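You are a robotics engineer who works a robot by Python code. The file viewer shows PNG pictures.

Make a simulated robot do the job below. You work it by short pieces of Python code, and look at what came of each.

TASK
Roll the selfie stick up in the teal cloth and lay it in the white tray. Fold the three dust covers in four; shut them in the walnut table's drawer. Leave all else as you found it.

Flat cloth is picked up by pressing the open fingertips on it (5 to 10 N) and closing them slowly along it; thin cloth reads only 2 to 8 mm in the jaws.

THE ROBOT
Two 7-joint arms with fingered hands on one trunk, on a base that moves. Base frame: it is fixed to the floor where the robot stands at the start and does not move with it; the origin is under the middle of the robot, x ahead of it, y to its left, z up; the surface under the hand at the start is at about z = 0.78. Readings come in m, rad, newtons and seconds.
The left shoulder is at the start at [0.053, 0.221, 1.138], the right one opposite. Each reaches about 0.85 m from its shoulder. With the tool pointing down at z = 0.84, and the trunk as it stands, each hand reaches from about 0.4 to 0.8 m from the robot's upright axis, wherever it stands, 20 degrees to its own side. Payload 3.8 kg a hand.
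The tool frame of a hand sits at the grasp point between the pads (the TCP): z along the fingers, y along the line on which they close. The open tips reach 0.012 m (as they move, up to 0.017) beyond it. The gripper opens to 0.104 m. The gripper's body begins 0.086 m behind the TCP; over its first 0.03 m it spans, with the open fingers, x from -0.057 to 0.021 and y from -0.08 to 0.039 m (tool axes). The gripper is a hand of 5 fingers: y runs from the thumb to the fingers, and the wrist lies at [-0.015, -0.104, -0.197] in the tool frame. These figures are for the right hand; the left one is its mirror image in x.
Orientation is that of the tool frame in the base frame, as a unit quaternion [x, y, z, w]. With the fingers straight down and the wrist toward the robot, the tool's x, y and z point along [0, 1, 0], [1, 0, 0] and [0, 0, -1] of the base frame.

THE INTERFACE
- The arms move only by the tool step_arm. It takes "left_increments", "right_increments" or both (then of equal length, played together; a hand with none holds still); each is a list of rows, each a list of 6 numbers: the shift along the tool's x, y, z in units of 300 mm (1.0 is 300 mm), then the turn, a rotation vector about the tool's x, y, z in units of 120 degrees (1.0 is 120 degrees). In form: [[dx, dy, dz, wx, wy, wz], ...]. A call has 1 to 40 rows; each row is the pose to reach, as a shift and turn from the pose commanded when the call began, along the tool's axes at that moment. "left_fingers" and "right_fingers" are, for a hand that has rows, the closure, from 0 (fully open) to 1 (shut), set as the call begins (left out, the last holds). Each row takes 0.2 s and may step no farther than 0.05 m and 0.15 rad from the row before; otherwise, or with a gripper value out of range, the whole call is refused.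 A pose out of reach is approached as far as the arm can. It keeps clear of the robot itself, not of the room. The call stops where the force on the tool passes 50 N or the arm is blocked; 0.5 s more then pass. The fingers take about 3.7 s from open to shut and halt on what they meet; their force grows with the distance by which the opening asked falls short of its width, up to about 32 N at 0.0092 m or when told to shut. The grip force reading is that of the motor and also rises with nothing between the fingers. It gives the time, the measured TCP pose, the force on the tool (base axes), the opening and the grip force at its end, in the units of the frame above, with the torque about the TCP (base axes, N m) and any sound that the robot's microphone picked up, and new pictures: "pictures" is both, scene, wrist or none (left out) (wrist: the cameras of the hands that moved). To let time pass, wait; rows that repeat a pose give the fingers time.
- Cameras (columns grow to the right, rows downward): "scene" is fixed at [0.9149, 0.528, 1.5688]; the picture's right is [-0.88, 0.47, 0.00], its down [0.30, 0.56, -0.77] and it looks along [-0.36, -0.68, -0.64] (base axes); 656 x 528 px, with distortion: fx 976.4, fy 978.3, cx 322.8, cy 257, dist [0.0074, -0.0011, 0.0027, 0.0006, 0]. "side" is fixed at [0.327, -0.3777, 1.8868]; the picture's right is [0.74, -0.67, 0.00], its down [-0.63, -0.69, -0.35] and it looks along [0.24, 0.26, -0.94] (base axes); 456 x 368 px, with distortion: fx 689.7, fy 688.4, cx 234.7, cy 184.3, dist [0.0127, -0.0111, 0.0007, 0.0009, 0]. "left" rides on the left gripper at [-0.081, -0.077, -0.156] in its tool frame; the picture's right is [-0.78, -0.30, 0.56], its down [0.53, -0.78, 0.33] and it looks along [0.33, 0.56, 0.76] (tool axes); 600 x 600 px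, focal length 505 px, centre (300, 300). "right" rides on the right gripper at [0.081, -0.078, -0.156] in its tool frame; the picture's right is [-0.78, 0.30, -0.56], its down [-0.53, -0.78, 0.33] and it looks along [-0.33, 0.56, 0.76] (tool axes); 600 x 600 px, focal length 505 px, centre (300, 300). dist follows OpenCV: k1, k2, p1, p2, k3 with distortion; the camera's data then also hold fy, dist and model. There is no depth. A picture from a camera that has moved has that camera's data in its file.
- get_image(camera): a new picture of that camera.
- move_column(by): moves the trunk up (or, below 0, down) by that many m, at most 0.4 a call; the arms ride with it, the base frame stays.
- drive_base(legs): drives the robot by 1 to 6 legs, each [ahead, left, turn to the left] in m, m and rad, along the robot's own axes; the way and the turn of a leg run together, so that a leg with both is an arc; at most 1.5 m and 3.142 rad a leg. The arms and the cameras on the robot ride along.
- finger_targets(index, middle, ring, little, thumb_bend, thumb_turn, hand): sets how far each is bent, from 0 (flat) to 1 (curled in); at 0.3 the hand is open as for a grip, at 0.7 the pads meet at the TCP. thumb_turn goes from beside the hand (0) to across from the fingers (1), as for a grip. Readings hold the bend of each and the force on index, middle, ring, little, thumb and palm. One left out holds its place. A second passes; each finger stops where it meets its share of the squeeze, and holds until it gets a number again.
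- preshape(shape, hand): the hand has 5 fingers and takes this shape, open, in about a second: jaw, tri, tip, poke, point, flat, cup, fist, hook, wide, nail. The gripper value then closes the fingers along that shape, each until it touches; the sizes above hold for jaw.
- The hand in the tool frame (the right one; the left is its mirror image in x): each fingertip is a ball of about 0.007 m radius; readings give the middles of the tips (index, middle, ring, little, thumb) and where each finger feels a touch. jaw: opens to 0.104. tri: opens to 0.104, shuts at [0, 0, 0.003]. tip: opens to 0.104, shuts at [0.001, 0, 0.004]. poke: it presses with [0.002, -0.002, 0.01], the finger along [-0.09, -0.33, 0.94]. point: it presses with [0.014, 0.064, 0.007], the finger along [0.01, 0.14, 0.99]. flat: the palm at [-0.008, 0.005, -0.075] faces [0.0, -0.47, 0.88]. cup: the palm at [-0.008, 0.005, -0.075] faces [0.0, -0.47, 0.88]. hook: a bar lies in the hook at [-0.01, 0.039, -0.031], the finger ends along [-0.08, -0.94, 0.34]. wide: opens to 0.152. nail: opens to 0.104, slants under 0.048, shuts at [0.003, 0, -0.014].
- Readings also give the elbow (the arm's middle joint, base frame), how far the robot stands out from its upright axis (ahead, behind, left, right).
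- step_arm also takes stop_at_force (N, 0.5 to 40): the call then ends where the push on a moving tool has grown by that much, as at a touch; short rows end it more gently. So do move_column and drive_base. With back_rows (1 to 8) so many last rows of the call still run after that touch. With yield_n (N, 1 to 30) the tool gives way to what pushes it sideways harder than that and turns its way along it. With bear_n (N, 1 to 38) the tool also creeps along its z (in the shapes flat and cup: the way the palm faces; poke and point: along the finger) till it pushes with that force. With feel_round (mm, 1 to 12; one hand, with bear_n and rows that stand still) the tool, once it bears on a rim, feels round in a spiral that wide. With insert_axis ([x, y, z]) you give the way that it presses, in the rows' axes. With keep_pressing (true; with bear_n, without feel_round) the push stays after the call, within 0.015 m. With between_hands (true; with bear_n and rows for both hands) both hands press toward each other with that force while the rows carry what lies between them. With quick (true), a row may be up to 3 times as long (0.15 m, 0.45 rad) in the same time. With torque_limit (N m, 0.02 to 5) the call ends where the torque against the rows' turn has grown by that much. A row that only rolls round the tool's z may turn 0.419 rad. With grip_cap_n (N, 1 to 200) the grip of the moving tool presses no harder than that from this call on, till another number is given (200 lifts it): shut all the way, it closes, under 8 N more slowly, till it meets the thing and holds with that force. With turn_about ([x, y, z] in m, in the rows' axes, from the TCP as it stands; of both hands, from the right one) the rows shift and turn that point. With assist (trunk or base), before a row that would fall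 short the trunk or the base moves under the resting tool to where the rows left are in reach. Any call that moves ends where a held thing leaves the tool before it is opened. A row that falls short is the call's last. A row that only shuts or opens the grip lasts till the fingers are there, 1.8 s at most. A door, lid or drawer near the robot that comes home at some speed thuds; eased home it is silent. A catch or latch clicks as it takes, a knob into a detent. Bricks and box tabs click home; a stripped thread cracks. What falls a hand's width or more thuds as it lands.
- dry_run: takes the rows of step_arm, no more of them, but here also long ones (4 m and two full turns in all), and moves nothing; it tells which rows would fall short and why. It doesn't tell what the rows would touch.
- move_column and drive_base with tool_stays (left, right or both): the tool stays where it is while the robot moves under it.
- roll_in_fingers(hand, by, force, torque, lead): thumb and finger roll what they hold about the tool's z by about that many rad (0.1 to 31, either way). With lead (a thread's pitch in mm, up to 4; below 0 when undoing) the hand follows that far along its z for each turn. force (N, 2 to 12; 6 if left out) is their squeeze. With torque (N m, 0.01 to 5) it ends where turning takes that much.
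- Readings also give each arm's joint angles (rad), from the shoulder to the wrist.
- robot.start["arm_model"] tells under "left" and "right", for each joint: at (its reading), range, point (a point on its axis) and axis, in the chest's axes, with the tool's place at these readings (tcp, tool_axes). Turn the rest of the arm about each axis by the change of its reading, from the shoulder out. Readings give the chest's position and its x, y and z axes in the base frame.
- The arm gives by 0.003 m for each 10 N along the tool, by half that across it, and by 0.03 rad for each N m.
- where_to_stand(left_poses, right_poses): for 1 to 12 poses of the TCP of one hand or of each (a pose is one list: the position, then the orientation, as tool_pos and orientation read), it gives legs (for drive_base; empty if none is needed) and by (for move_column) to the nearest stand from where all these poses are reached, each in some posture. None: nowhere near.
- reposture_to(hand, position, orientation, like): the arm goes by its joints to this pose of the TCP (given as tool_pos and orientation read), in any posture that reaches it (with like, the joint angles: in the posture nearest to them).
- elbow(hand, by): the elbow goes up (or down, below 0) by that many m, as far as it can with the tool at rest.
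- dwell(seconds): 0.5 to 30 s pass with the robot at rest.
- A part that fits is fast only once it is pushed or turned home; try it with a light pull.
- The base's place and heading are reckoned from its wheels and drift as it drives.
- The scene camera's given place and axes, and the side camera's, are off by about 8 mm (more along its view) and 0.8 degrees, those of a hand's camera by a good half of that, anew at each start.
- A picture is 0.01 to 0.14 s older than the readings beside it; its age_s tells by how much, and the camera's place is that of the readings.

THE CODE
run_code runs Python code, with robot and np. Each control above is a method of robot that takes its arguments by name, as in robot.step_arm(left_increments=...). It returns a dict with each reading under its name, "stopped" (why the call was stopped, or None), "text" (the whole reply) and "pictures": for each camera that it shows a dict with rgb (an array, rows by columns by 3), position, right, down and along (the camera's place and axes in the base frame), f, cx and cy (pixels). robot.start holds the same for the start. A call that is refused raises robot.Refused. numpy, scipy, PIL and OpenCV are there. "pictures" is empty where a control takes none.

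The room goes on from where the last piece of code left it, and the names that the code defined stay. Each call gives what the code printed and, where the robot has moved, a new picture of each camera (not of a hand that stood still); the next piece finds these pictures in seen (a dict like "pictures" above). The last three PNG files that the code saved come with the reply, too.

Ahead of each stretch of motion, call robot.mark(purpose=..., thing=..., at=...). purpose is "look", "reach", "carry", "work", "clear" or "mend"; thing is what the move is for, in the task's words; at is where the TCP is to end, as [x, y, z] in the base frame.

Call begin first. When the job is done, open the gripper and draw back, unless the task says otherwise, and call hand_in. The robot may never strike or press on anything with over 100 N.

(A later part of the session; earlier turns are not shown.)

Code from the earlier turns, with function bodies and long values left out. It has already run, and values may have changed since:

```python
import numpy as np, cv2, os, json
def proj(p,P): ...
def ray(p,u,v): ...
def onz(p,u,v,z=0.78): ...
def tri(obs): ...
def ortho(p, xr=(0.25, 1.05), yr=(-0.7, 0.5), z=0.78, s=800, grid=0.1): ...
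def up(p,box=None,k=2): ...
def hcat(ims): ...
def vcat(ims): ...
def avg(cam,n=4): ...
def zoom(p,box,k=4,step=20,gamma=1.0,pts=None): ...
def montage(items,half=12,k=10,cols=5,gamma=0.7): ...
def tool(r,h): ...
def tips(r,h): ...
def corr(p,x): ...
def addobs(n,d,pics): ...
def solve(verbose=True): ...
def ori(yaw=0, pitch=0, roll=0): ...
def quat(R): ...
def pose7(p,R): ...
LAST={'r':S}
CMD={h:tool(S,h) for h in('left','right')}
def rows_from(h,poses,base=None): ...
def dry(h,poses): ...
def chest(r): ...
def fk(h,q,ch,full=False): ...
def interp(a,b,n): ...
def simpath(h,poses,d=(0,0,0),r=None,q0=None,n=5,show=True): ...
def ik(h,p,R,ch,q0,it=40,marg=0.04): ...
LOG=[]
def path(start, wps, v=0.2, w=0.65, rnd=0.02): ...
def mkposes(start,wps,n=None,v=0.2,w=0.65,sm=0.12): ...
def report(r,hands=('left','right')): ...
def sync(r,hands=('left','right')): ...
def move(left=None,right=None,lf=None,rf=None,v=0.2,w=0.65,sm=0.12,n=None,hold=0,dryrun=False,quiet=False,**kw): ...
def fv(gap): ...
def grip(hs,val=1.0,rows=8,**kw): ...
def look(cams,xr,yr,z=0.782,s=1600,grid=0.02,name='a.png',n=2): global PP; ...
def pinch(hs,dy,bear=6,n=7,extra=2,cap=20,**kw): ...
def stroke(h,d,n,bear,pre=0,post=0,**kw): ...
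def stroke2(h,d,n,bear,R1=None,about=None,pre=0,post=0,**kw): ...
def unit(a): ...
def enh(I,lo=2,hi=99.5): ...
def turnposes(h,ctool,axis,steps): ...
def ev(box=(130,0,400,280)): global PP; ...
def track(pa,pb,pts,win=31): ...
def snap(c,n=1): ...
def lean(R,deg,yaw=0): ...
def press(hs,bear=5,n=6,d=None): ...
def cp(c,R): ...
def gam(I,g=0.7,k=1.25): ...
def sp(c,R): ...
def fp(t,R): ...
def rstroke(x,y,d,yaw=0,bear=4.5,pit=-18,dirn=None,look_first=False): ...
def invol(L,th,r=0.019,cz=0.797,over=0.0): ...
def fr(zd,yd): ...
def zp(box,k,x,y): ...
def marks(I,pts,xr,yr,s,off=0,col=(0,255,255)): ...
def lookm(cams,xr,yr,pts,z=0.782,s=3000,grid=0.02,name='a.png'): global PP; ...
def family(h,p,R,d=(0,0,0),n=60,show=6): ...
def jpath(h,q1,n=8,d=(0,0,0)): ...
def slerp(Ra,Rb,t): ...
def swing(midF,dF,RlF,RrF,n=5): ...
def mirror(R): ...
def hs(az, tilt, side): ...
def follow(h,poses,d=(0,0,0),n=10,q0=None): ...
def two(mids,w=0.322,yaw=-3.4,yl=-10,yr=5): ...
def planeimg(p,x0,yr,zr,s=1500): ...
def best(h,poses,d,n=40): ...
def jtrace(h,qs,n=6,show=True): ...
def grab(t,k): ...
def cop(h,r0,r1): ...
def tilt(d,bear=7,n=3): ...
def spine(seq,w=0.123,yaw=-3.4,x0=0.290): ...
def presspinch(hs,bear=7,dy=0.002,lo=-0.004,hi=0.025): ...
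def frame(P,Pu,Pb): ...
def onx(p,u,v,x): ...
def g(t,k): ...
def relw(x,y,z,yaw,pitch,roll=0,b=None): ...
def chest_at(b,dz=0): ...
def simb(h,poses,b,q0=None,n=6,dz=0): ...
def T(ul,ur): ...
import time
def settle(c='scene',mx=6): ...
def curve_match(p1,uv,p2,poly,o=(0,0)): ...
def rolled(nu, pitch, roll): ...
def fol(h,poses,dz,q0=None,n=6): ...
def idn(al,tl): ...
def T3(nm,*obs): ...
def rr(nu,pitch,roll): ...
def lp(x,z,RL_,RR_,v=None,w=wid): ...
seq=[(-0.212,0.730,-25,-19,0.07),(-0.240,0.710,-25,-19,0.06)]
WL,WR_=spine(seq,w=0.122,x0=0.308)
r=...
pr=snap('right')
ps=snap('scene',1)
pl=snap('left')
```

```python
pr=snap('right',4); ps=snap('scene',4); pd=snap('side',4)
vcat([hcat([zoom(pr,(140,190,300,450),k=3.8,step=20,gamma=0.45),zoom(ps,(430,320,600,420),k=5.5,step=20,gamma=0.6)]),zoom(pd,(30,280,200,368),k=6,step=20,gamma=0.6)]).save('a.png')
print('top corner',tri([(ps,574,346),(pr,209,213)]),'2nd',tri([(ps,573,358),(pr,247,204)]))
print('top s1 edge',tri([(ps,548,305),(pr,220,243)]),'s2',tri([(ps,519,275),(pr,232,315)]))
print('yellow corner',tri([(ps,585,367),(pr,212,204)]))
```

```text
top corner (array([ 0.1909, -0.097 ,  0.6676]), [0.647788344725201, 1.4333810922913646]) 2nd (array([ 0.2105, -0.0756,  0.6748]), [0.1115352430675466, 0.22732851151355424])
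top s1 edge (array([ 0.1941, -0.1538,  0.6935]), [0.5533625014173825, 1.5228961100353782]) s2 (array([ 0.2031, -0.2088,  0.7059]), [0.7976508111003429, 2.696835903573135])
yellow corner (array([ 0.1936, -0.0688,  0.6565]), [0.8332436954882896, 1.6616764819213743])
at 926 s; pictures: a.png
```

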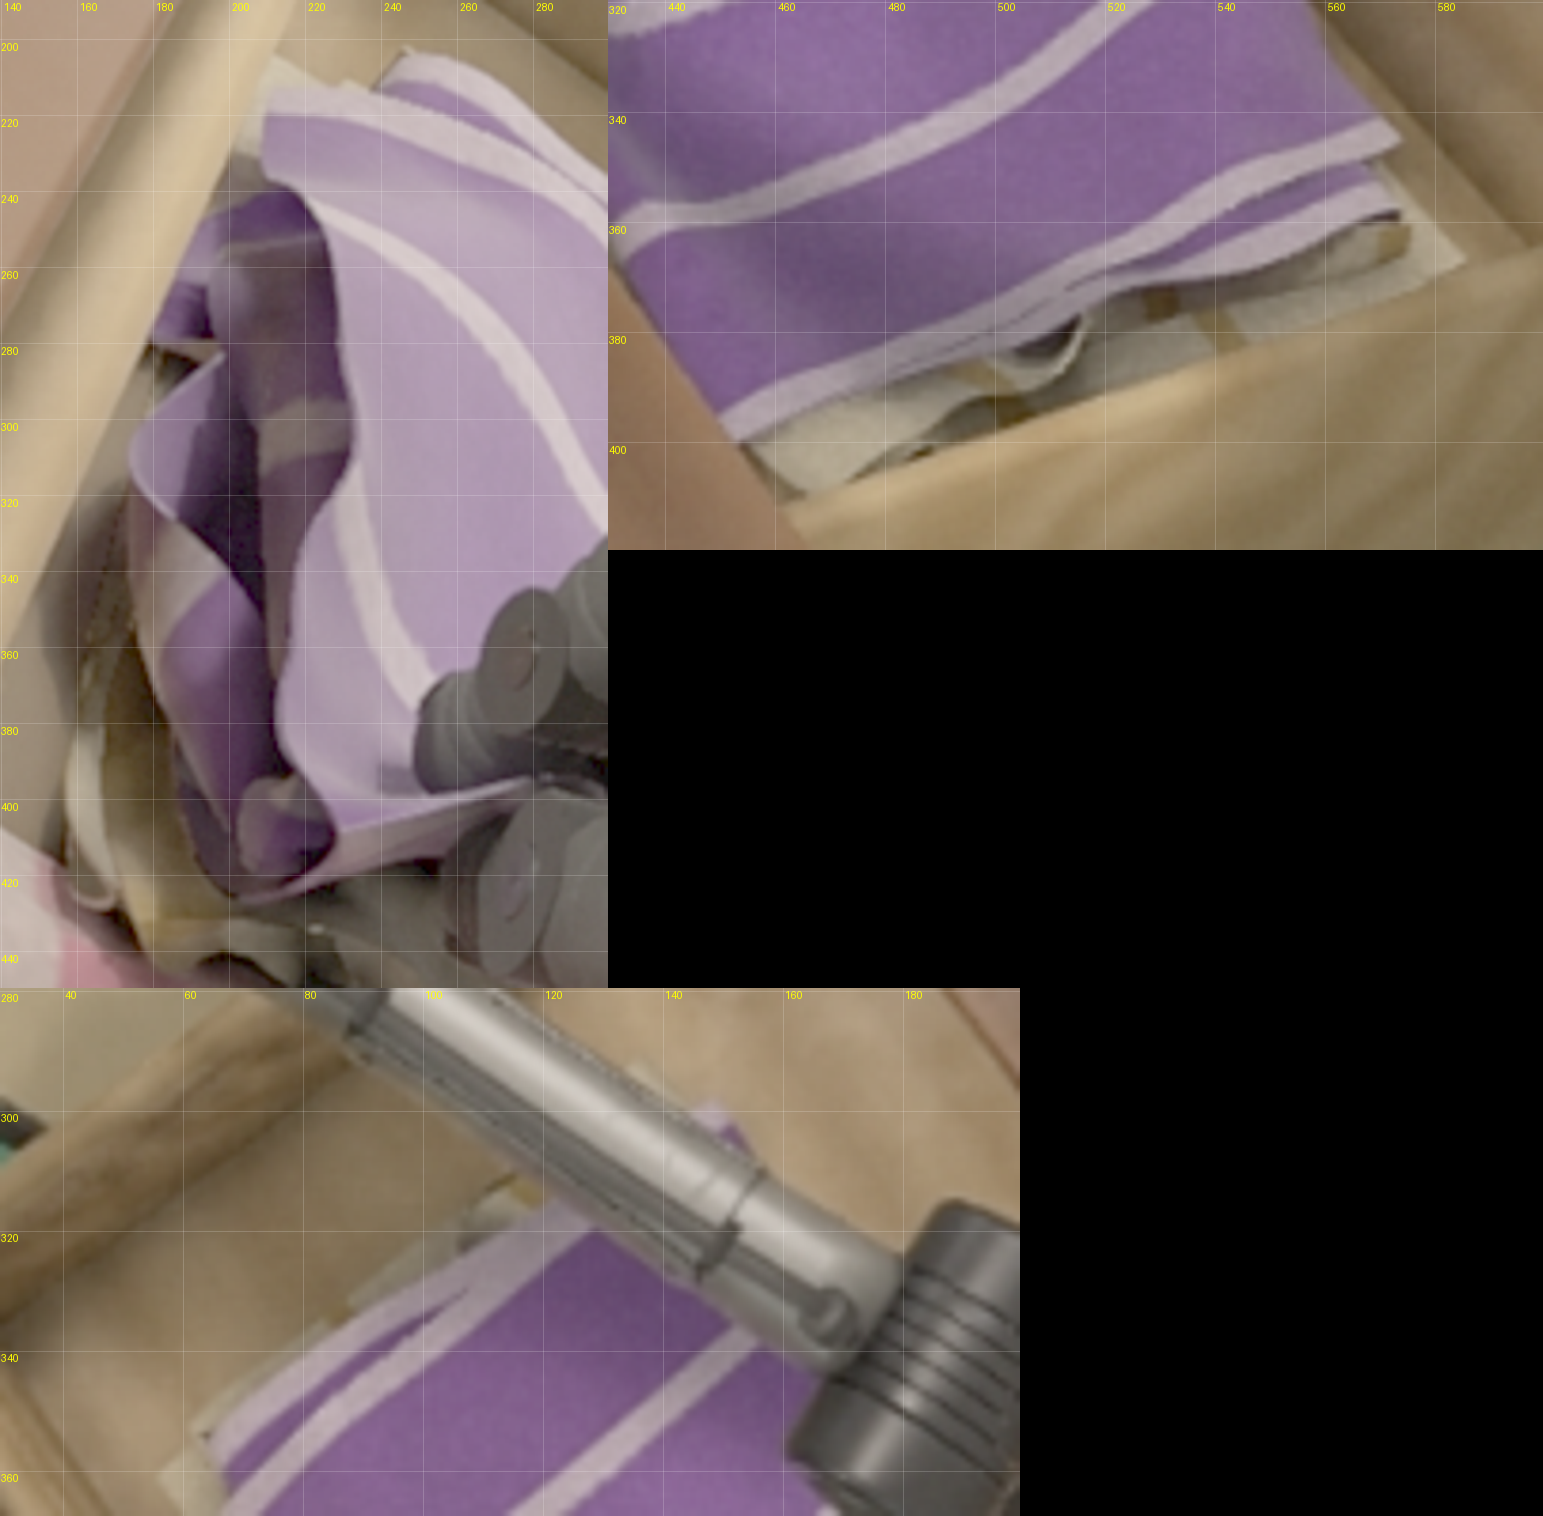

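```python
WL,WR_=spine([(-0.243,0.694,-25,-19,0.03)],w=0.121,x0=0.308)
r=move(left=WL,right=WR_,v=0.04,stop_at_force=4)
robot.mark(purpose='clear',thing='purple dust cover',at=[0.35,-0.22,0.82])
r=grip(['left','right'],fv(0.022),rows=4)
pL,RL=CMD['left']; pR,RR=CMD['right']
WL=[(pL+[0,-0.009,0.04],RL,0.06),(pL+[0.005,0.03,0.135],slerp(RL,ori(-90,0),0.6)),(np.array([0.40,-0.03,0.90]),ori(-75,-5)),relw(0.47,0.24,0.93,-40,-20)]
WR_=[(pR+[0,-0.007,0.04],RR,0.06),(pR+[0,-0.012,0.135],slerp(RR,ori(80,0),0.6)),(np.array([0.25,-0.28,0.88]),ori(50,-3))]
r=move(left=WL,right=WR_,dryrun=True)
if 'every row is in reach' in r['text']:
    r=move(left=WL,right=WR_)
look(['scene','side','right'],(0.12,0.46),(-0.52,0.04),z=0.675,s=1400,name='a.png')
ps=snap('scene',4); zoom(ps,(330,180,620,440),k=4,step=20,gamma=0.7).save('b.png')
```

```text
t=927.2 stopped: None []
  left [ 0.3532 -0.2461  0.6902] ypr [-93.3  25.4   0.1] F [-0.4, -0.6, 0.3] gap 0.0 grip 20.0 ff [0.0, 0.1, 0.1, 0.0, 0.0, 0.1] q [ 1.25 -0.3  -1.56  0.59  1.27 -1.1  -0.42] elb [0.24 0.05 1.02]
  right [ 0.2326 -0.2395  0.6938] ypr [ 86.7 -18.9   0.1] F [1.1, -0.1, -0.6] gap 0.0 grip 19.8 ff [0.0, 0.0, 0.1, 0.0, 0.0, 0.0] q [ 0.42  0.88 -0.68  1.57  1.9  -1.26 -1.69] elb [-0.07 -0.42  0.95]
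t=928.8 stopped: None []
  left [ 0.3532 -0.2462  0.6902] ypr [-93.3  25.4   0.1] F [0.2, -0.5, 0.4] gap 0.0215 grip 0.0 ff [0.0, 0.0, 0.0, 0.0, 0.1, 0.0] q [ 1.25 -0.3  -1.56  0.59  1.27 -1.1  -0.42] elb [0.24 0.05 1.02]
  right [ 0.2326 -0.2396  0.6938] ypr [ 86.7 -18.9   0.1] F [0.2, -0.2, -0.7] gap 0.0238 grip 0.1 ff [0.0, 0.0, 0.1, 0.0, 0.0, 0.1] q [ 0.41  0.88 -0.68  1.57  1.9  -1.26 -1.69] elb [-0.07 -0.42  0.95]
18 rows; every row is in reach
left 
t=932.9 stopped: None []
  left [0.4463 0.1291 0.9305] ypr [-56.3 -19.8   0.1] F [0.0, -0.5, -0.1] gap 0.0215 grip 0.1 ff [0.0, 0.1, 0.0, 0.1, 0.0, 0.1] q [ 1.11  1.63 -1.16  2.21  1.7  -0.41 -0.26] elb [0.14 0.5  1.14]
  right [ 0.2497 -0.2802  0.8796] ypr [50.1 -3.1  0.2] F [0.7, 0.0, -0.2] gap 0.0238 grip 0.1 ff [0.0, 0.0, 0.1, 0.0, 0.0, 0.0] q [ 0.47  1.42 -0.48  2.21  1.73 -0.92 -0.59] elb [-0.12 -0.48  1.09]
at 933 s; pictures: scene, right, left, side, a.png, b.png
```

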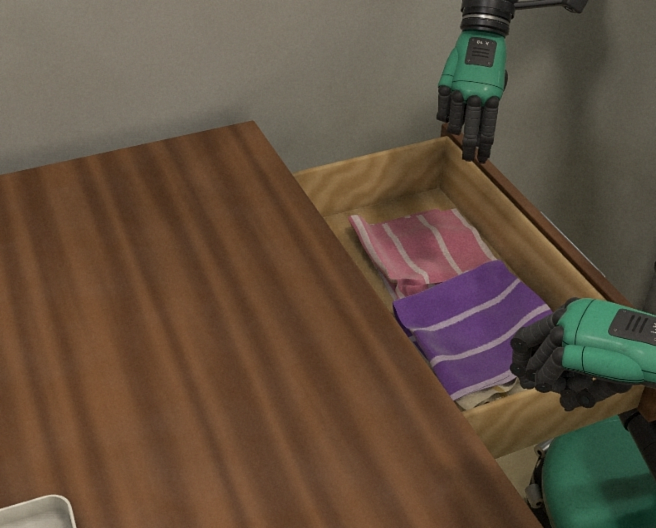

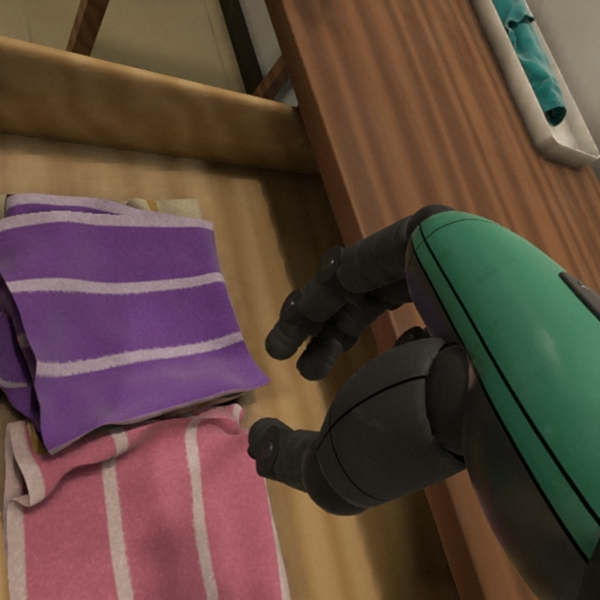

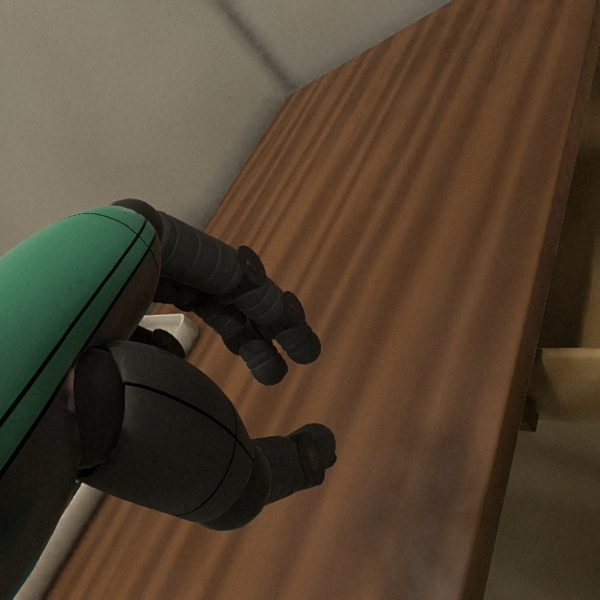

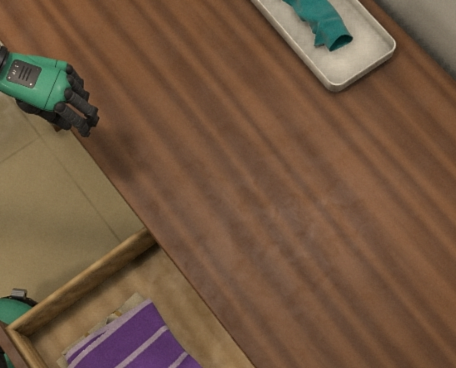

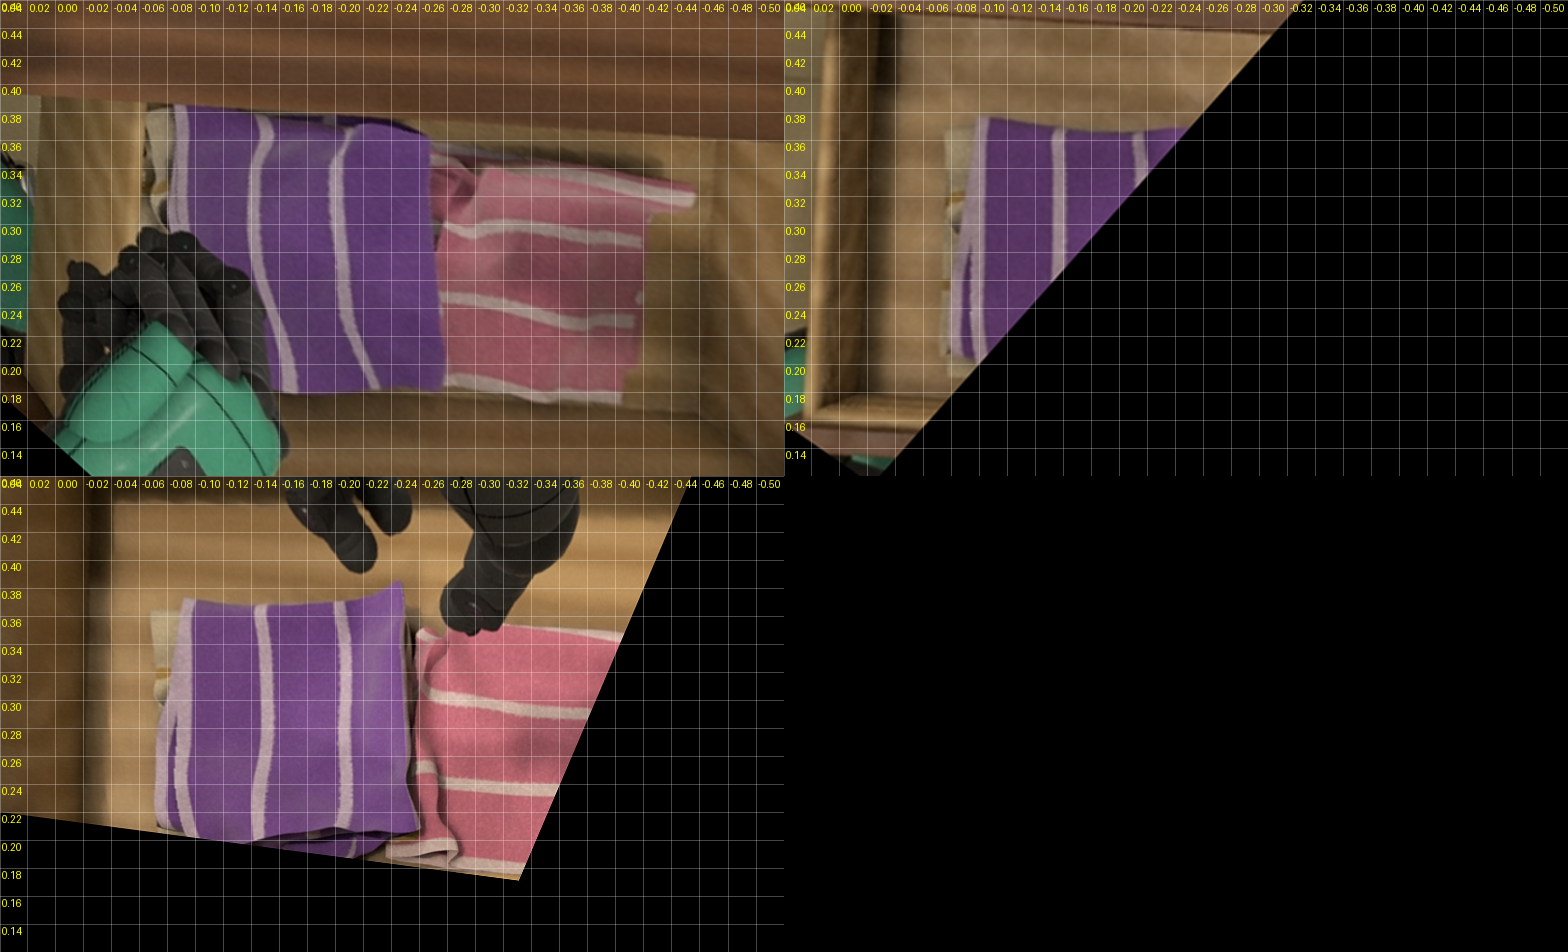

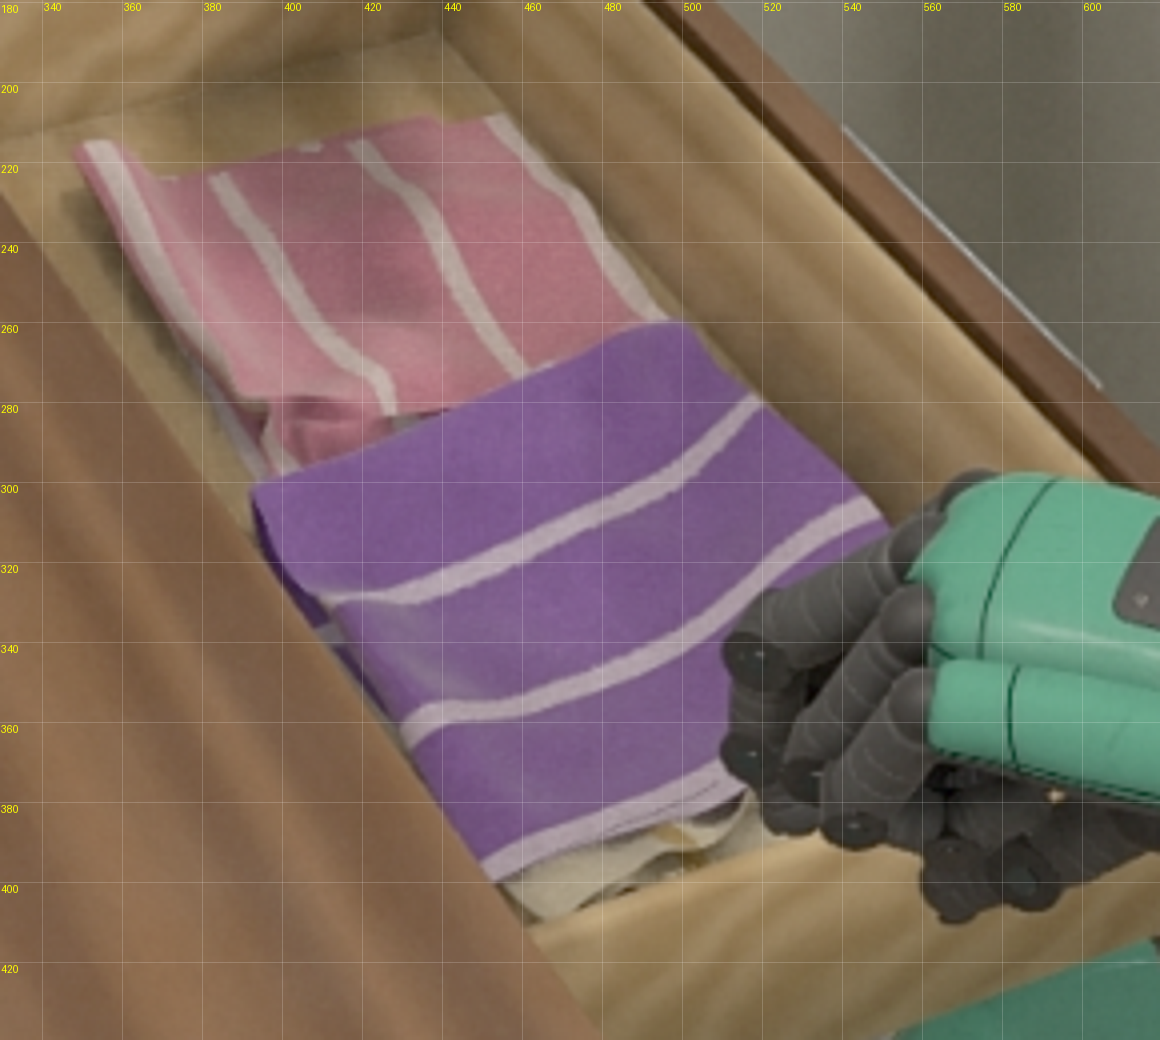

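```python
pr=snap('right',2); ps=snap('scene',3)
print('purple spine near',tri([(ps,500,260),(pr,50,453)]))
print('purple s2 near',tri([(ps,519,280),(pr,38,370)]))
print('purple spine far',tri([(ps,393,301),(pr,269,383)]))
print('purple s1 far',tri([(ps,432,362),(pr,222,277)]))
print('pink ridge',tri([(ps,427,282),(pr,190,430)]))
for pt in (-25,-32,-40):
    Rh=ori(-3.4,pt); HB=np.array([0.094,-0.24,0.693]); dd=unit(-3.4)
    print(pt); simpath('right',[(np.array([0.13,-0.26,0.85]),ori(20,pt*0.6)),(HB-Rh[:,2]*0.07,Rh),(HB,Rh),(HB+dd*0.15,Rh),(HB+dd*0.31,Rh)])
for i in range(219,227):
    t=LOG[i]; print(i,g(t,'right_tool_pos'),g(t,'right_ft_force'),g(t,'right_finger_gap'),g(t,'right_grip_force'),[l for l in t.split('\n') if 'sound' in l or 'heard' in l or 'stopped' in l])
```

```text
purple spine near (array([ 0.2008, -0.2586,  0.6951]), [3.285982115812955, 7.822233766806742])
purple s2 near (array([ 0.2031, -0.2092,  0.6975]), [1.9283171109485846, 4.4257880079415886])
purple spine far (array([ 0.3715, -0.2501,  0.6933]), [0.36217905985472126, 0.5120235584835026])
purple s1 far (array([ 0.3709, -0.1479,  0.6729]), [2.4133182809189524, 3.3318024302862788])
pink ridge (array([ 0.3023, -0.2709,  0.6815]), [2.004888455452752, 3.6088203925048337])
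-25
   right [ 0.13 -0.26  0.85] err 0.040 0.13 (max 0.040 0.13) q [ 1.37  2.02 -1.97  2.47  2.28 -0.19 -1.23] elbow [-0.26 -0.43  1.16] wrist [ 0.01 -0.38  0.98]
   right [ 0.064 -0.238  0.756] err 0.060 0.23 (max 0.060 0.23) q [ 1.58  2.44 -2.53  2.47  2.82 -0.17 -2.09] elbow [-0.34 -0.33  1.14] wrist [-0.1  -0.35  0.92]
   right [ 0.094 -0.24   0.693] err 0.000 0.00 (max 0.062 0.26) q [ 0.91  1.33 -2.32  2.28  1.94  1.21 -0.97] elbow [-0.12 -0.48  1.06] wrist [-0.08 -0.24  0.83]
   right [ 0.244 -0.249  0.693] err 0.000 0.00 (max 0.000 0.00) q [ 0.78  1.19 -1.74  2.15  2.35  0.92 -1.2 ] elbow [-0.09 -0.47  1.03] wrist [ 0.07 -0.25  0.83]
   right [ 0.403 -0.258  0.693] err 0.000 0.00 (max 0.000 0.00) q [ 0.93  0.89 -1.56  1.76  2.72  0.71 -1.41] elbow [-0.   -0.44  0.99] wrist [ 0.22 -0.26  0.83]
-32
   right [ 0.13 -0.26  0.85] err 0.036 0.12 (max 0.036 0.12) q [ 1.58  2.12 -2.21  2.47  2.37 -0.23 -1.45] elbow [-0.29 -0.41  1.14] wrist [-0.01 -0.38  0.97]
   right [ 0.057 -0.238  0.752] err 0.067 0.26 (max 0.067 0.26) q [ 1.58  2.53 -2.53  2.47  2.82 -0.27 -2.14] elbow [-0.36 -0.31  1.15] wrist [-0.11 -0.35  0.92]
   right [ 0.094 -0.24   0.693] err 0.117 0.25 (max 0.117 0.26) q [ 1.63  2.53 -2.53  2.47  2.61 -0.21 -1.92] elbow [-0.36 -0.31  1.13] wrist [-0.1  -0.35  0.93]
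   right [ 0.244 -0.249  0.693] err 0.000 0.00 (max 0.000 0.00) q [ 0.95  1.14 -2.01  2.09  2.17  1.07 -1.  ] elbow [-0.06 -0.47  1.03] wrist [ 0.05 -0.25  0.81]
   right [ 0.403 -0.258  0.693] err 0.000 0.00 (max 0.000 0.00) q [ 0.89  0.88 -1.58  1.73  2.44  0.75 -1.2 ] elbow [-0.01 -0.43  0.98] wrist [ 0.21 -0.26  0.81]
-40
   right [ 0.13 -0.26  0.85] err 0.030 0.10 (max 0.030 0.10) q [ 1.73  2.24 -2.37  2.47  2.43 -0.29 -1.63] elbow [-0.31 -0.38  1.12] wrist [-0.02 -0.37  0.95]
   right [ 0.049 -0.237  0.747] err 0.073 0.35 (max 0.073 0.35) q [ 1.59  2.53 -2.53  2.47  2.82 -0.3  -2.17] elbow [-0.36 -0.31  1.14] wrist [-0.11 -0.35  0.93]
   right [ 0.094 -0.24   0.693] err 0.122 0.32 (max 0.122 0.35) q [ 1.64  2.53 -2.53  2.46  2.82 -0.26 -2.15] elbow [-0.36 -0.31  1.13] wrist [-0.11 -0.35  0.92]
   right [ 0.244 -0.249  0.693] err 0.000 0.00 (max 0.133 0.29) q [ 0.98  1.07 -2.12  2.01  2.01  1.22 -0.87] elbow [-0.05 -0.46  1.02] wrist [ 0.04 -0.25  0.78]
   right [ 0.403 -0.258  0.693] err 0.000 0.00 (max 0.000 0.00) q [ 0.86  0.85 -1.62  1.67  2.18  0.83 -0.98] elbow [-0.01 -0.43  0.97] wrist [ 0.2  -0.26  0.78]
219 [0.3349, -0.2498, 0.8358] [1.1, 0.3, 0.0] 0.0331 0.0 []
220 [0.3952, -0.2567, 0.7006] [1.3, -0.1, 0.4] 0.0331 0.0 []
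221 [0.406, -0.2574, 0.6896] [1.1, 0.3, 0.7] 0.0331 0.1 []
222 [0.4073, -0.2579, 0.688] [5.0, -1.3, 0.5] 0.0 30.2 []
223 [0.2621, -0.25, 0.6874] [11.7, -1.7, -1.4] 0.0 30.3 []
224 [0.1821, -0.2459, 0.6869] [11.6, -2.0, -0.9] 0.0 30.5 []
225 [0.0979, -0.2413, 0.6871] [11.6, -4.0, -3.5] 0.0 29.8 []
226 [0.0991, -0.2412, 0.6866] [1.3, 0.4, 0.6] 0.0383 0.1 []
at 933 s; pictures: none, as the robot has not moved
```

```python
HB=np.array([0.096,-0.245,0.690]); dd=unit(-3.4)
for pt,ro,via in ((-25,20,(np.array([0.125,-0.30,0.82]),rr(25,-12,20))),(-28,22,(np.array([0.12,-0.31,0.81]),rr(20,-18,25))),(-32,22,(np.array([0.12,-0.31,0.81]),rr(20,-20,25)))):
    Rh=rr(-3.4,pt,ro)
    W=[via,(HB-Rh[:,2]*0.065,Rh),(HB,Rh),(HB+dd*0.15,Rh),(HB+dd*0.312,Rh)]
    print(pt,ro); simpath('right',W)
    r=move(right=W,dryrun=True)
```

```text
-25 20
   right [ 0.125 -0.3    0.82 ] err 0.000 0.00 (max 0.000 0.00) q [ 0.92  1.93 -1.52  2.3   2.74 -0.45 -1.42] elbow [-0.21 -0.46  1.19] wrist [ 0.03 -0.43  0.97]
   right [ 0.069 -0.266  0.745] err 0.033 0.11 (max 0.033 0.11) q [ 1.62  2.34 -2.53  2.39  2.82 -0.28 -1.87] elbow [-0.33 -0.35  1.13] wrist [-0.09 -0.36  0.91]
   right [ 0.096 -0.245  0.69 ] err 0.063 0.24 (max 0.063 0.24) q [ 1.63  2.06 -2.53  2.37  2.82 -0.06 -1.73] elbow [-0.28 -0.42  1.13] wrist [-0.04 -0.36  0.9 ]
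   right [ 0.246 -0.254  0.69 ] err 0.000 0.00 (max 0.000 0.00) q [ 1.07  1.26 -2.03  2.    1.9   0.62 -0.46] elbow [-0.08 -0.48  1.06] wrist [ 0.07 -0.33  0.81]
   right [ 0.407 -0.264  0.69 ] err 0.000 0.00 (max 0.000 0.00) q [ 1.03  0.94 -1.67  1.59  2.13  0.32 -0.56] elbow [-0.   -0.45  1.01] wrist [ 0.23 -0.33  0.81]
20 rows; every row is in reach
right 
-28 22
   right [ 0.12 -0.31  0.81] err 0.000 0.00 (max 0.000 0.00) q [ 1.36  1.94 -1.99  2.2   2.81 -0.57 -1.53] elbow [-0.24 -0.44  1.16] wrist [ 0.01 -0.45  0.94]
   right [ 0.066 -0.268  0.743] err 0.039 0.13 (max 0.039 0.13) q [ 1.64  2.37 -2.53  2.35  2.82 -0.37 -1.88] elbow [-0.34 -0.35  1.13] wrist [-0.1  -0.37  0.9 ]
   right [ 0.096 -0.245  0.69 ] err 0.070 0.26 (max 0.070 0.26) q [ 1.64  2.1  -2.53  2.35  2.82 -0.15 -1.76] elbow [-0.29 -0.41  1.12] wrist [-0.05 -0.37  0.9 ]
   right [ 0.246 -0.254  0.69 ] err 0.000 0.00 (max 0.068 0.27) q [ 1.16  1.23 -2.16  1.96  1.78  0.7  -0.31] elbow [-0.07 -0.48  1.06] wrist [ 0.07 -0.33  0.8 ]
   right [ 0.407 -0.264  0.69 ] err 0.000 0.00 (max 0.000 0.00) q [ 1.01  0.93 -1.68  1.56  1.86  0.35 -0.29] elbow [-0.   -0.45  1.01] wrist [ 0.23 -0.34  0.8 ]
21 rows; every row is in reach
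right 
-32 22
   right [ 0.12 -0.31  0.81] err 0.000 0.00 (max 0.000 0.00) q [ 1.46  1.96 -2.08  2.19  2.81 -0.6  -1.56] elbow [-0.25 -0.44  1.15] wrist [ 0.01 -0.45  0.94]
   right [ 0.063 -0.267  0.741] err 0.047 0.15 (max 0.047 0.15) q [ 1.65  2.42 -2.53  2.33  2.82 -0.46 -1.92] elbow [-0.34 -0.33  1.13] wrist [-0.11 -0.38  0.9 ]
   right [ 0.096 -0.245  0.69 ] err 0.079 0.28 (max 0.079 0.28) q [ 1.66  2.17 -2.53  2.34  2.82 -0.23 -1.81] elbow [-0.3  -0.4   1.12] wrist [-0.06 -0.37  0.9 ]
   right [ 0.246 -0.254  0.69 ] err 0.000 0.00 (max 0.078 0.31) q [ 1.22  1.18 -2.27  1.93  1.73  0.83 -0.27] elbow [-0.06 -0.48  1.06] wrist [ 0.06 -0.33  0.79]
   right [ 0.407 -0.264  0.69 ] err 0.000 0.00 (max 0.000 0.00) q [ 1.04  0.92 -1.75  1.54  1.75  0.46 -0.18] elbow [ 0.   -0.45  1.01] wrist [ 0.22 -0.34  0.79]
21 rows; every row is in reach
right
at 933 s; pictures: scene, side
```

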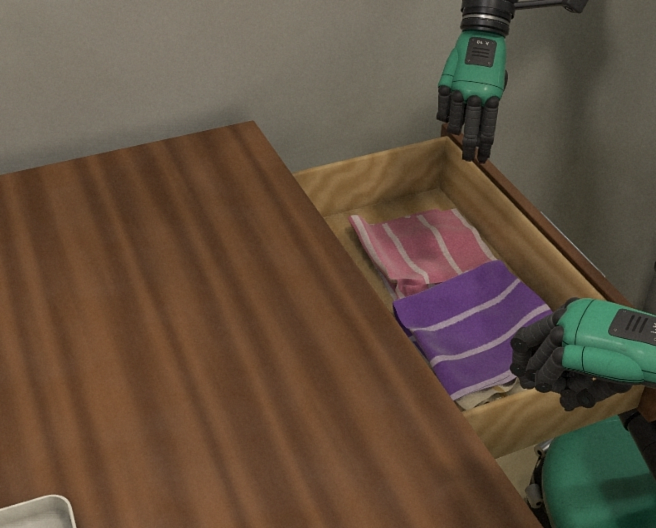

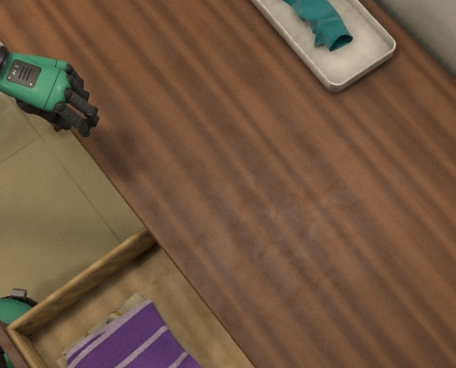

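```python
Rh=rr(-3.4,-27,20)
robot.mark(purpose='reach',thing="drawer handle",at=[float(x) for x in HB])
W=[(np.array([0.125,-0.30,0.825]),rr(25,-12,20)),(HB-Rh[:,2]*0.07,Rh)]
r=move(right=W,dryrun=True)
if 'every row is in reach' in r['text']:
    r=move(right=W,rf=fv(0.032),v=0.15)
pr=snap('right',2); ps=snap('scene',2)
def seg(p,z=0.695):
    return [proj(p,np.array([0.093+0.0594*(y+0.24),y,z])) for y in (-0.163,-0.2,-0.24,-0.28,-0.315)]
hcat([zoom(pr,(0,100,600,600),k=1.5,step=50,gamma=0.7,pts=seg(pr)),zoom(ps,(480,130,656,330),k=3.6,step=20,gamma=0.7,pts=seg(ps))]).save('a.png')
```

```text
11 rows; every row is in reach
right 
t=936.2 stopped: None []
  right [ 0.0649 -0.2673  0.7477] ypr [ -3.4 -27.   20.1] F [0.8, -0.4, -1.0] gap 0.0328 grip 0.1 ff [0.1, 0.1, 0.1, 0.0, 0.1, 0.0] q [-1.02  0.01  0.51  2.29  1.84 -0.86 -1.36] elb [-0.34 -0.14  1.  ]
at 936 s; pictures: scene, right, side, a.png
```

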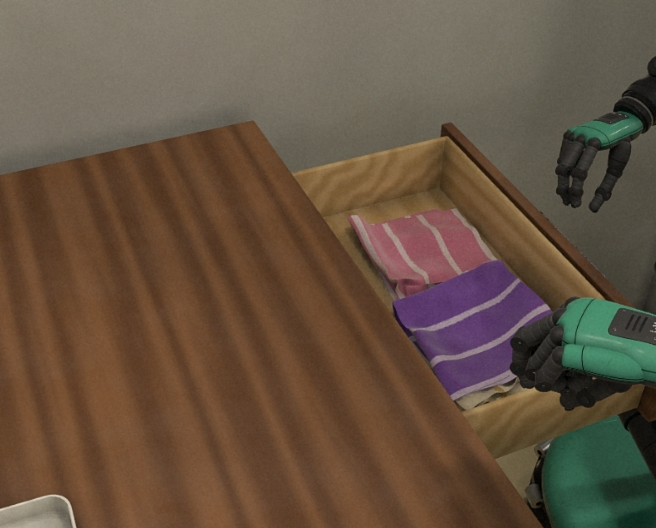

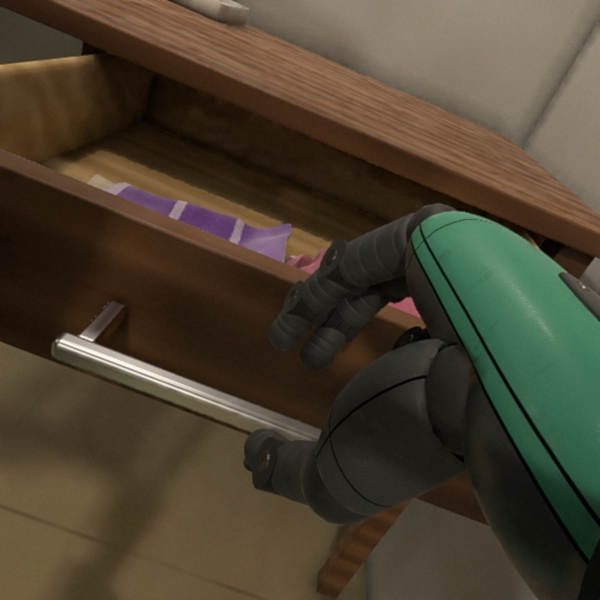

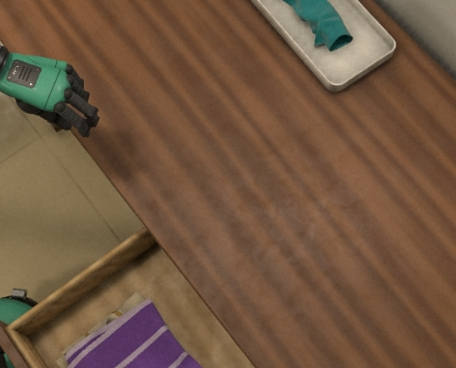

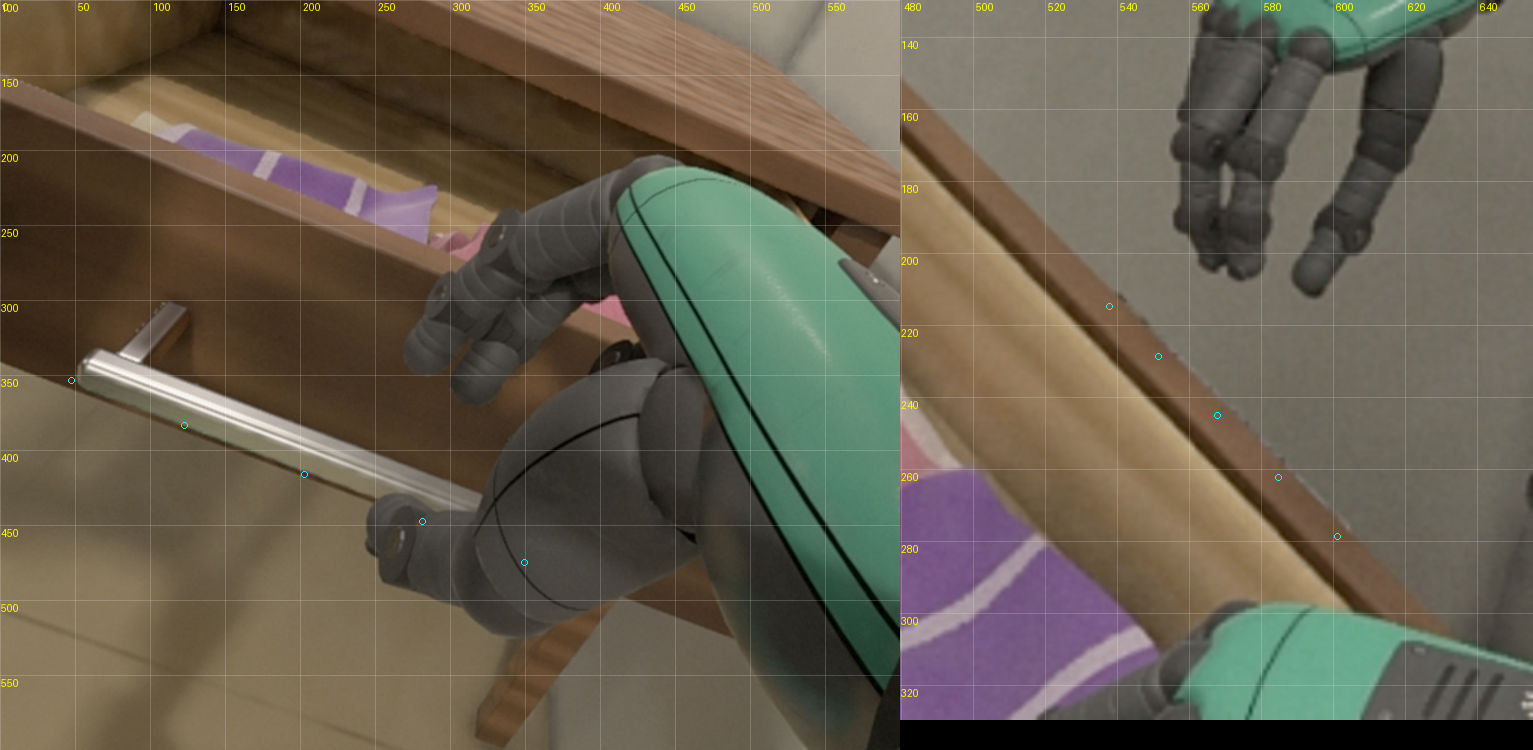

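```python
import inspect
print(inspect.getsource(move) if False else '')
r=LAST['r']
print(r['text'][:3000])
print(CMD)
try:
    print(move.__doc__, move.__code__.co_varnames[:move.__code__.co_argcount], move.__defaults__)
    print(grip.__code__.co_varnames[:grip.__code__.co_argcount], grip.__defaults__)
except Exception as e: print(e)
for c in ['right','scene','side']:
    p=robot.get_image(camera=c)
    print(type(p), p.keys() if hasattr(p,'keys') else '')
```

```text
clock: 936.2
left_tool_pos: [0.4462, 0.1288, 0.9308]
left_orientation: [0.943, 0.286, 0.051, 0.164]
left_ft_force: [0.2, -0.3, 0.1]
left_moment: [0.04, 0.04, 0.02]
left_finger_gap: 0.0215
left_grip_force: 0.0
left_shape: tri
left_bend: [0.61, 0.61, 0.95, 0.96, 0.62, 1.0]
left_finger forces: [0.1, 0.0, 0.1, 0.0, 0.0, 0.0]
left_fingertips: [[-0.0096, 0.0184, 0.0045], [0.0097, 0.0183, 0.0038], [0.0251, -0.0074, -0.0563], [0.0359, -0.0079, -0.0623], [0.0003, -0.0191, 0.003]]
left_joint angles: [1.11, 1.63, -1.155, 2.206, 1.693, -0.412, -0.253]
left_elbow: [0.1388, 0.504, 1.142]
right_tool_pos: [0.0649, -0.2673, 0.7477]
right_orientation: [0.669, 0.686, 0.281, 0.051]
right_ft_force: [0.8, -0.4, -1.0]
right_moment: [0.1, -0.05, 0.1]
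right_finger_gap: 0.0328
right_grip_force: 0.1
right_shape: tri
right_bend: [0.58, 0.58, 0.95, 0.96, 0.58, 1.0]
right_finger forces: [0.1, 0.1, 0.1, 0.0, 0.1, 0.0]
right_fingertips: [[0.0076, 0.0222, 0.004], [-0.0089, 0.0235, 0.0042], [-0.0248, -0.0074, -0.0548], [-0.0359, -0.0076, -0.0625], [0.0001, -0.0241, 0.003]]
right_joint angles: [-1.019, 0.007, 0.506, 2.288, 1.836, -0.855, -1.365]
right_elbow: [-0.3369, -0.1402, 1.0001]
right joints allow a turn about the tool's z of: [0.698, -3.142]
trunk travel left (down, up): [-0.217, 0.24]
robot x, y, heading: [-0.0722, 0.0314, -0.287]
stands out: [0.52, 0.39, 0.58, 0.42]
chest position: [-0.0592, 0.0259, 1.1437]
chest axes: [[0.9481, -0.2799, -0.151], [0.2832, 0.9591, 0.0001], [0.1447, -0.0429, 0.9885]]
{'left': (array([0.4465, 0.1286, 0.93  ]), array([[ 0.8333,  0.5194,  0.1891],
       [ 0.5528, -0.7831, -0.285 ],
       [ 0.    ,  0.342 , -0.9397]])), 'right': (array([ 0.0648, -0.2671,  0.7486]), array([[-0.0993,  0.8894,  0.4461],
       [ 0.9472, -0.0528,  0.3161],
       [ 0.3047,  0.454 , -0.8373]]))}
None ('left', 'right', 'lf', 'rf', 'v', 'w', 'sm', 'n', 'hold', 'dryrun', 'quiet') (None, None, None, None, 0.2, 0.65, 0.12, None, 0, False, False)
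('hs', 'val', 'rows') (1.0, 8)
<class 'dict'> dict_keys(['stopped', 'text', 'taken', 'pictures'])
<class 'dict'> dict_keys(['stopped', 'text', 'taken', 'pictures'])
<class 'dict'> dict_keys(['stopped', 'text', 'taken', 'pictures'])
at 936 s; pictures: none, as the robot has not moved
```

```python
from PIL import Image
pp={c:robot.get_image(camera=c)['pictures'][c] for c in ['right','scene','side']}
for c in pp: Image.fromarray(np.asarray(pp[c]['rgb']).astype(np.uint8)).save(f'/tmp/now_{c}.png')
Rh=rr(-3.4,-27,20)
print(Rh)
HB=np.array([0.099,-0.245,0.694])
dd=unit(-3.4); print(dd)
r=move(right=[(HB,Rh),(HB+0.31*np.array([dd[0],dd[1],0]),Rh)],dryrun=True,v=0.2)
print(r['text'])
```

```text
[[-0.0993  0.8894  0.4461]
 [ 0.9472 -0.0528  0.3161]
 [ 0.3047  0.454  -0.8373]]
[ 0.9982 -0.0593  0.    ]
12 rows; every row is in reach
right 
every row is in reach
right fingertips at the last pose, as now bent (base frame): [[0.43, -0.256, 0.704], [0.431, -0.272, 0.699], [0.38, -0.304, 0.73], [0.377, -0.317, 0.732], [0.388, -0.261, 0.681]]
at 936 s; pictures: scene, side, now_right.png, now_scene.png, now_side.png
```

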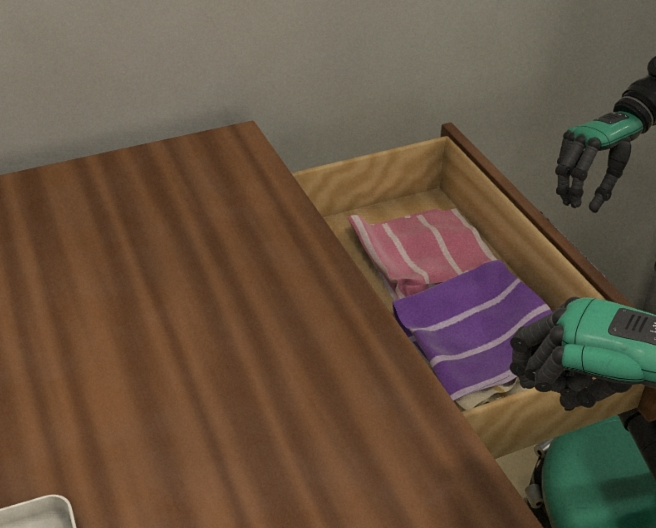

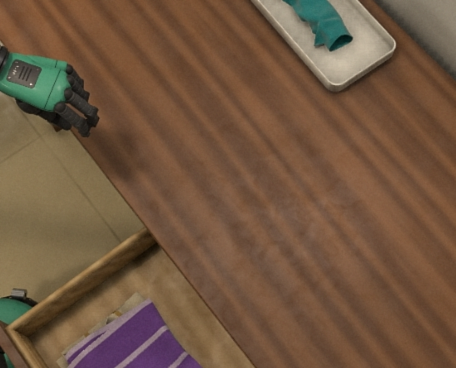

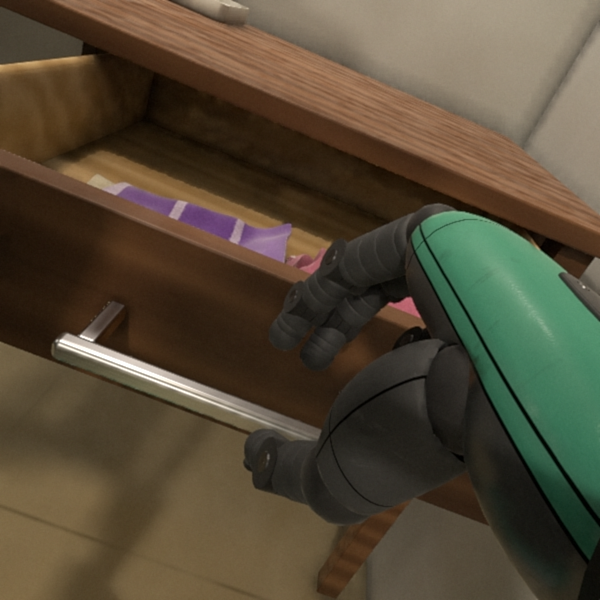

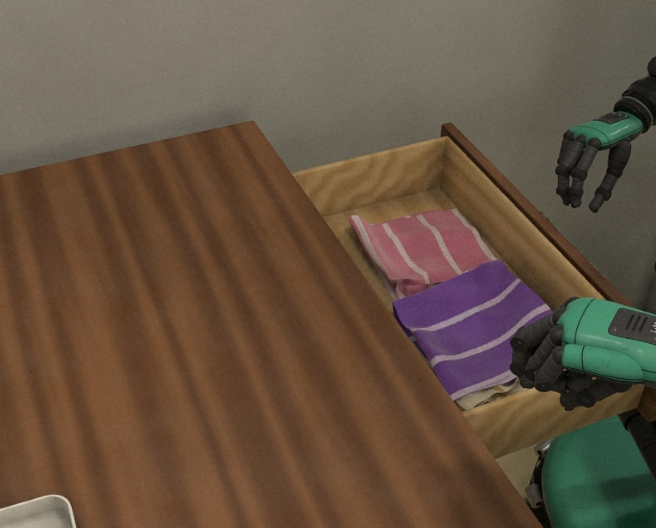

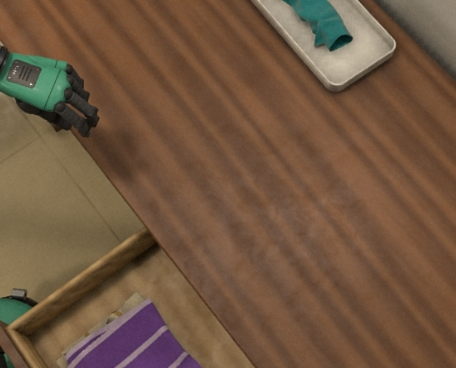

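```python
robot.mark(purpose='reach',thing='drawer handle',at=[float(x) for x in HB])
r=move(right=[(HB,Rh)],v=0.08,stop_at_force=8)
print(r['stopped'])
print(r['text'][:1800])
```

```text
t=939.6 stopped: None []
  right [ 0.0991 -0.2455  0.6942] ypr [ -3.5 -27.   20.3] F [0.4, -0.1, -0.8] gap 0.0328 grip 0.1 ff [0.1, 0.0, 0.1, 0.1, 0.0, 0.0] q [-0.93  0.18  0.29  2.14  1.88 -0.63 -1.46] elb [-0.33 -0.19  0.98]
None
clock: 939.6
left_tool_pos: [0.4462, 0.1289, 0.9308]
left_orientation: [0.943, 0.286, 0.051, 0.164]
left_ft_force: [0.0, -0.6, 0.4]
left_moment: [0.11, 0.03, 0.05]
left_finger_gap: 0.0215
left_grip_force: 0.0
left_shape: tri
left_bend: [0.61, 0.61, 0.95, 0.96, 0.62, 1.0]
left_finger forces: [0.1, 0.0, 0.1, 0.0, 0.0, 0.0]
left_fingertips: [[-0.0096, 0.0184, 0.0045], [0.0097, 0.0183, 0.0038], [0.0251, -0.0074, -0.0563], [0.0359, -0.0079, -0.0623], [0.0003, -0.0191, 0.003]]
left_joint angles: [1.112, 1.632, -1.154, 2.208, 1.695, -0.415, -0.253]
left_elbow: [0.138, 0.5041, 1.141]
right_tool_pos: [0.0991, -0.2455, 0.6942]
right_orientation: [0.669, 0.686, 0.282, 0.05]
right_ft_force: [0.4, -0.1, -0.8]
right_moment: [0.06, -0.04, 0.05]
right_finger_gap: 0.0328
right_grip_force: 0.1
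right_shape: tri
right_bend: [0.58, 0.58, 0.95, 0.96, 0.58, 1.0]
right_finger forces: [0.1, 0.0, 0.1, 0.1, 0.0, 0.0]
right_fingertips: [[0.0076, 0.0222, 0.004], [-0.0089, 0.0235, 0.0042], [-0.0248, -0.0074, -0.0548], [-0.0359, -0.0076, -0.0625], [0.0001, -0.0241, 0.003]]
right_joint angles: [-0.93, 0.175, 0.286, 2.142, 1.878, -0.627, -1.463]
right_elbow: [-0.33, -0.1861, 0.9769]
right joints allow a turn about the tool's z of: [0.349, -4.712]
trunk travel left (down, up): [-0.217, 0.24]
robot x, y, heading: [-0.0722, 0.0314, -0.287]
stands out: [0.52, 0.39, 0.58, 0.38]
chest position: [-0.0589, 0.0257, 1.1429]
chest axes: [[0.9479, -0.2799, -0.1521], [0.2832, 0.9591, -0.0001], [0.1459, -0.043, 0.9884]]
at 940 s; pictures: scene, right, side
```

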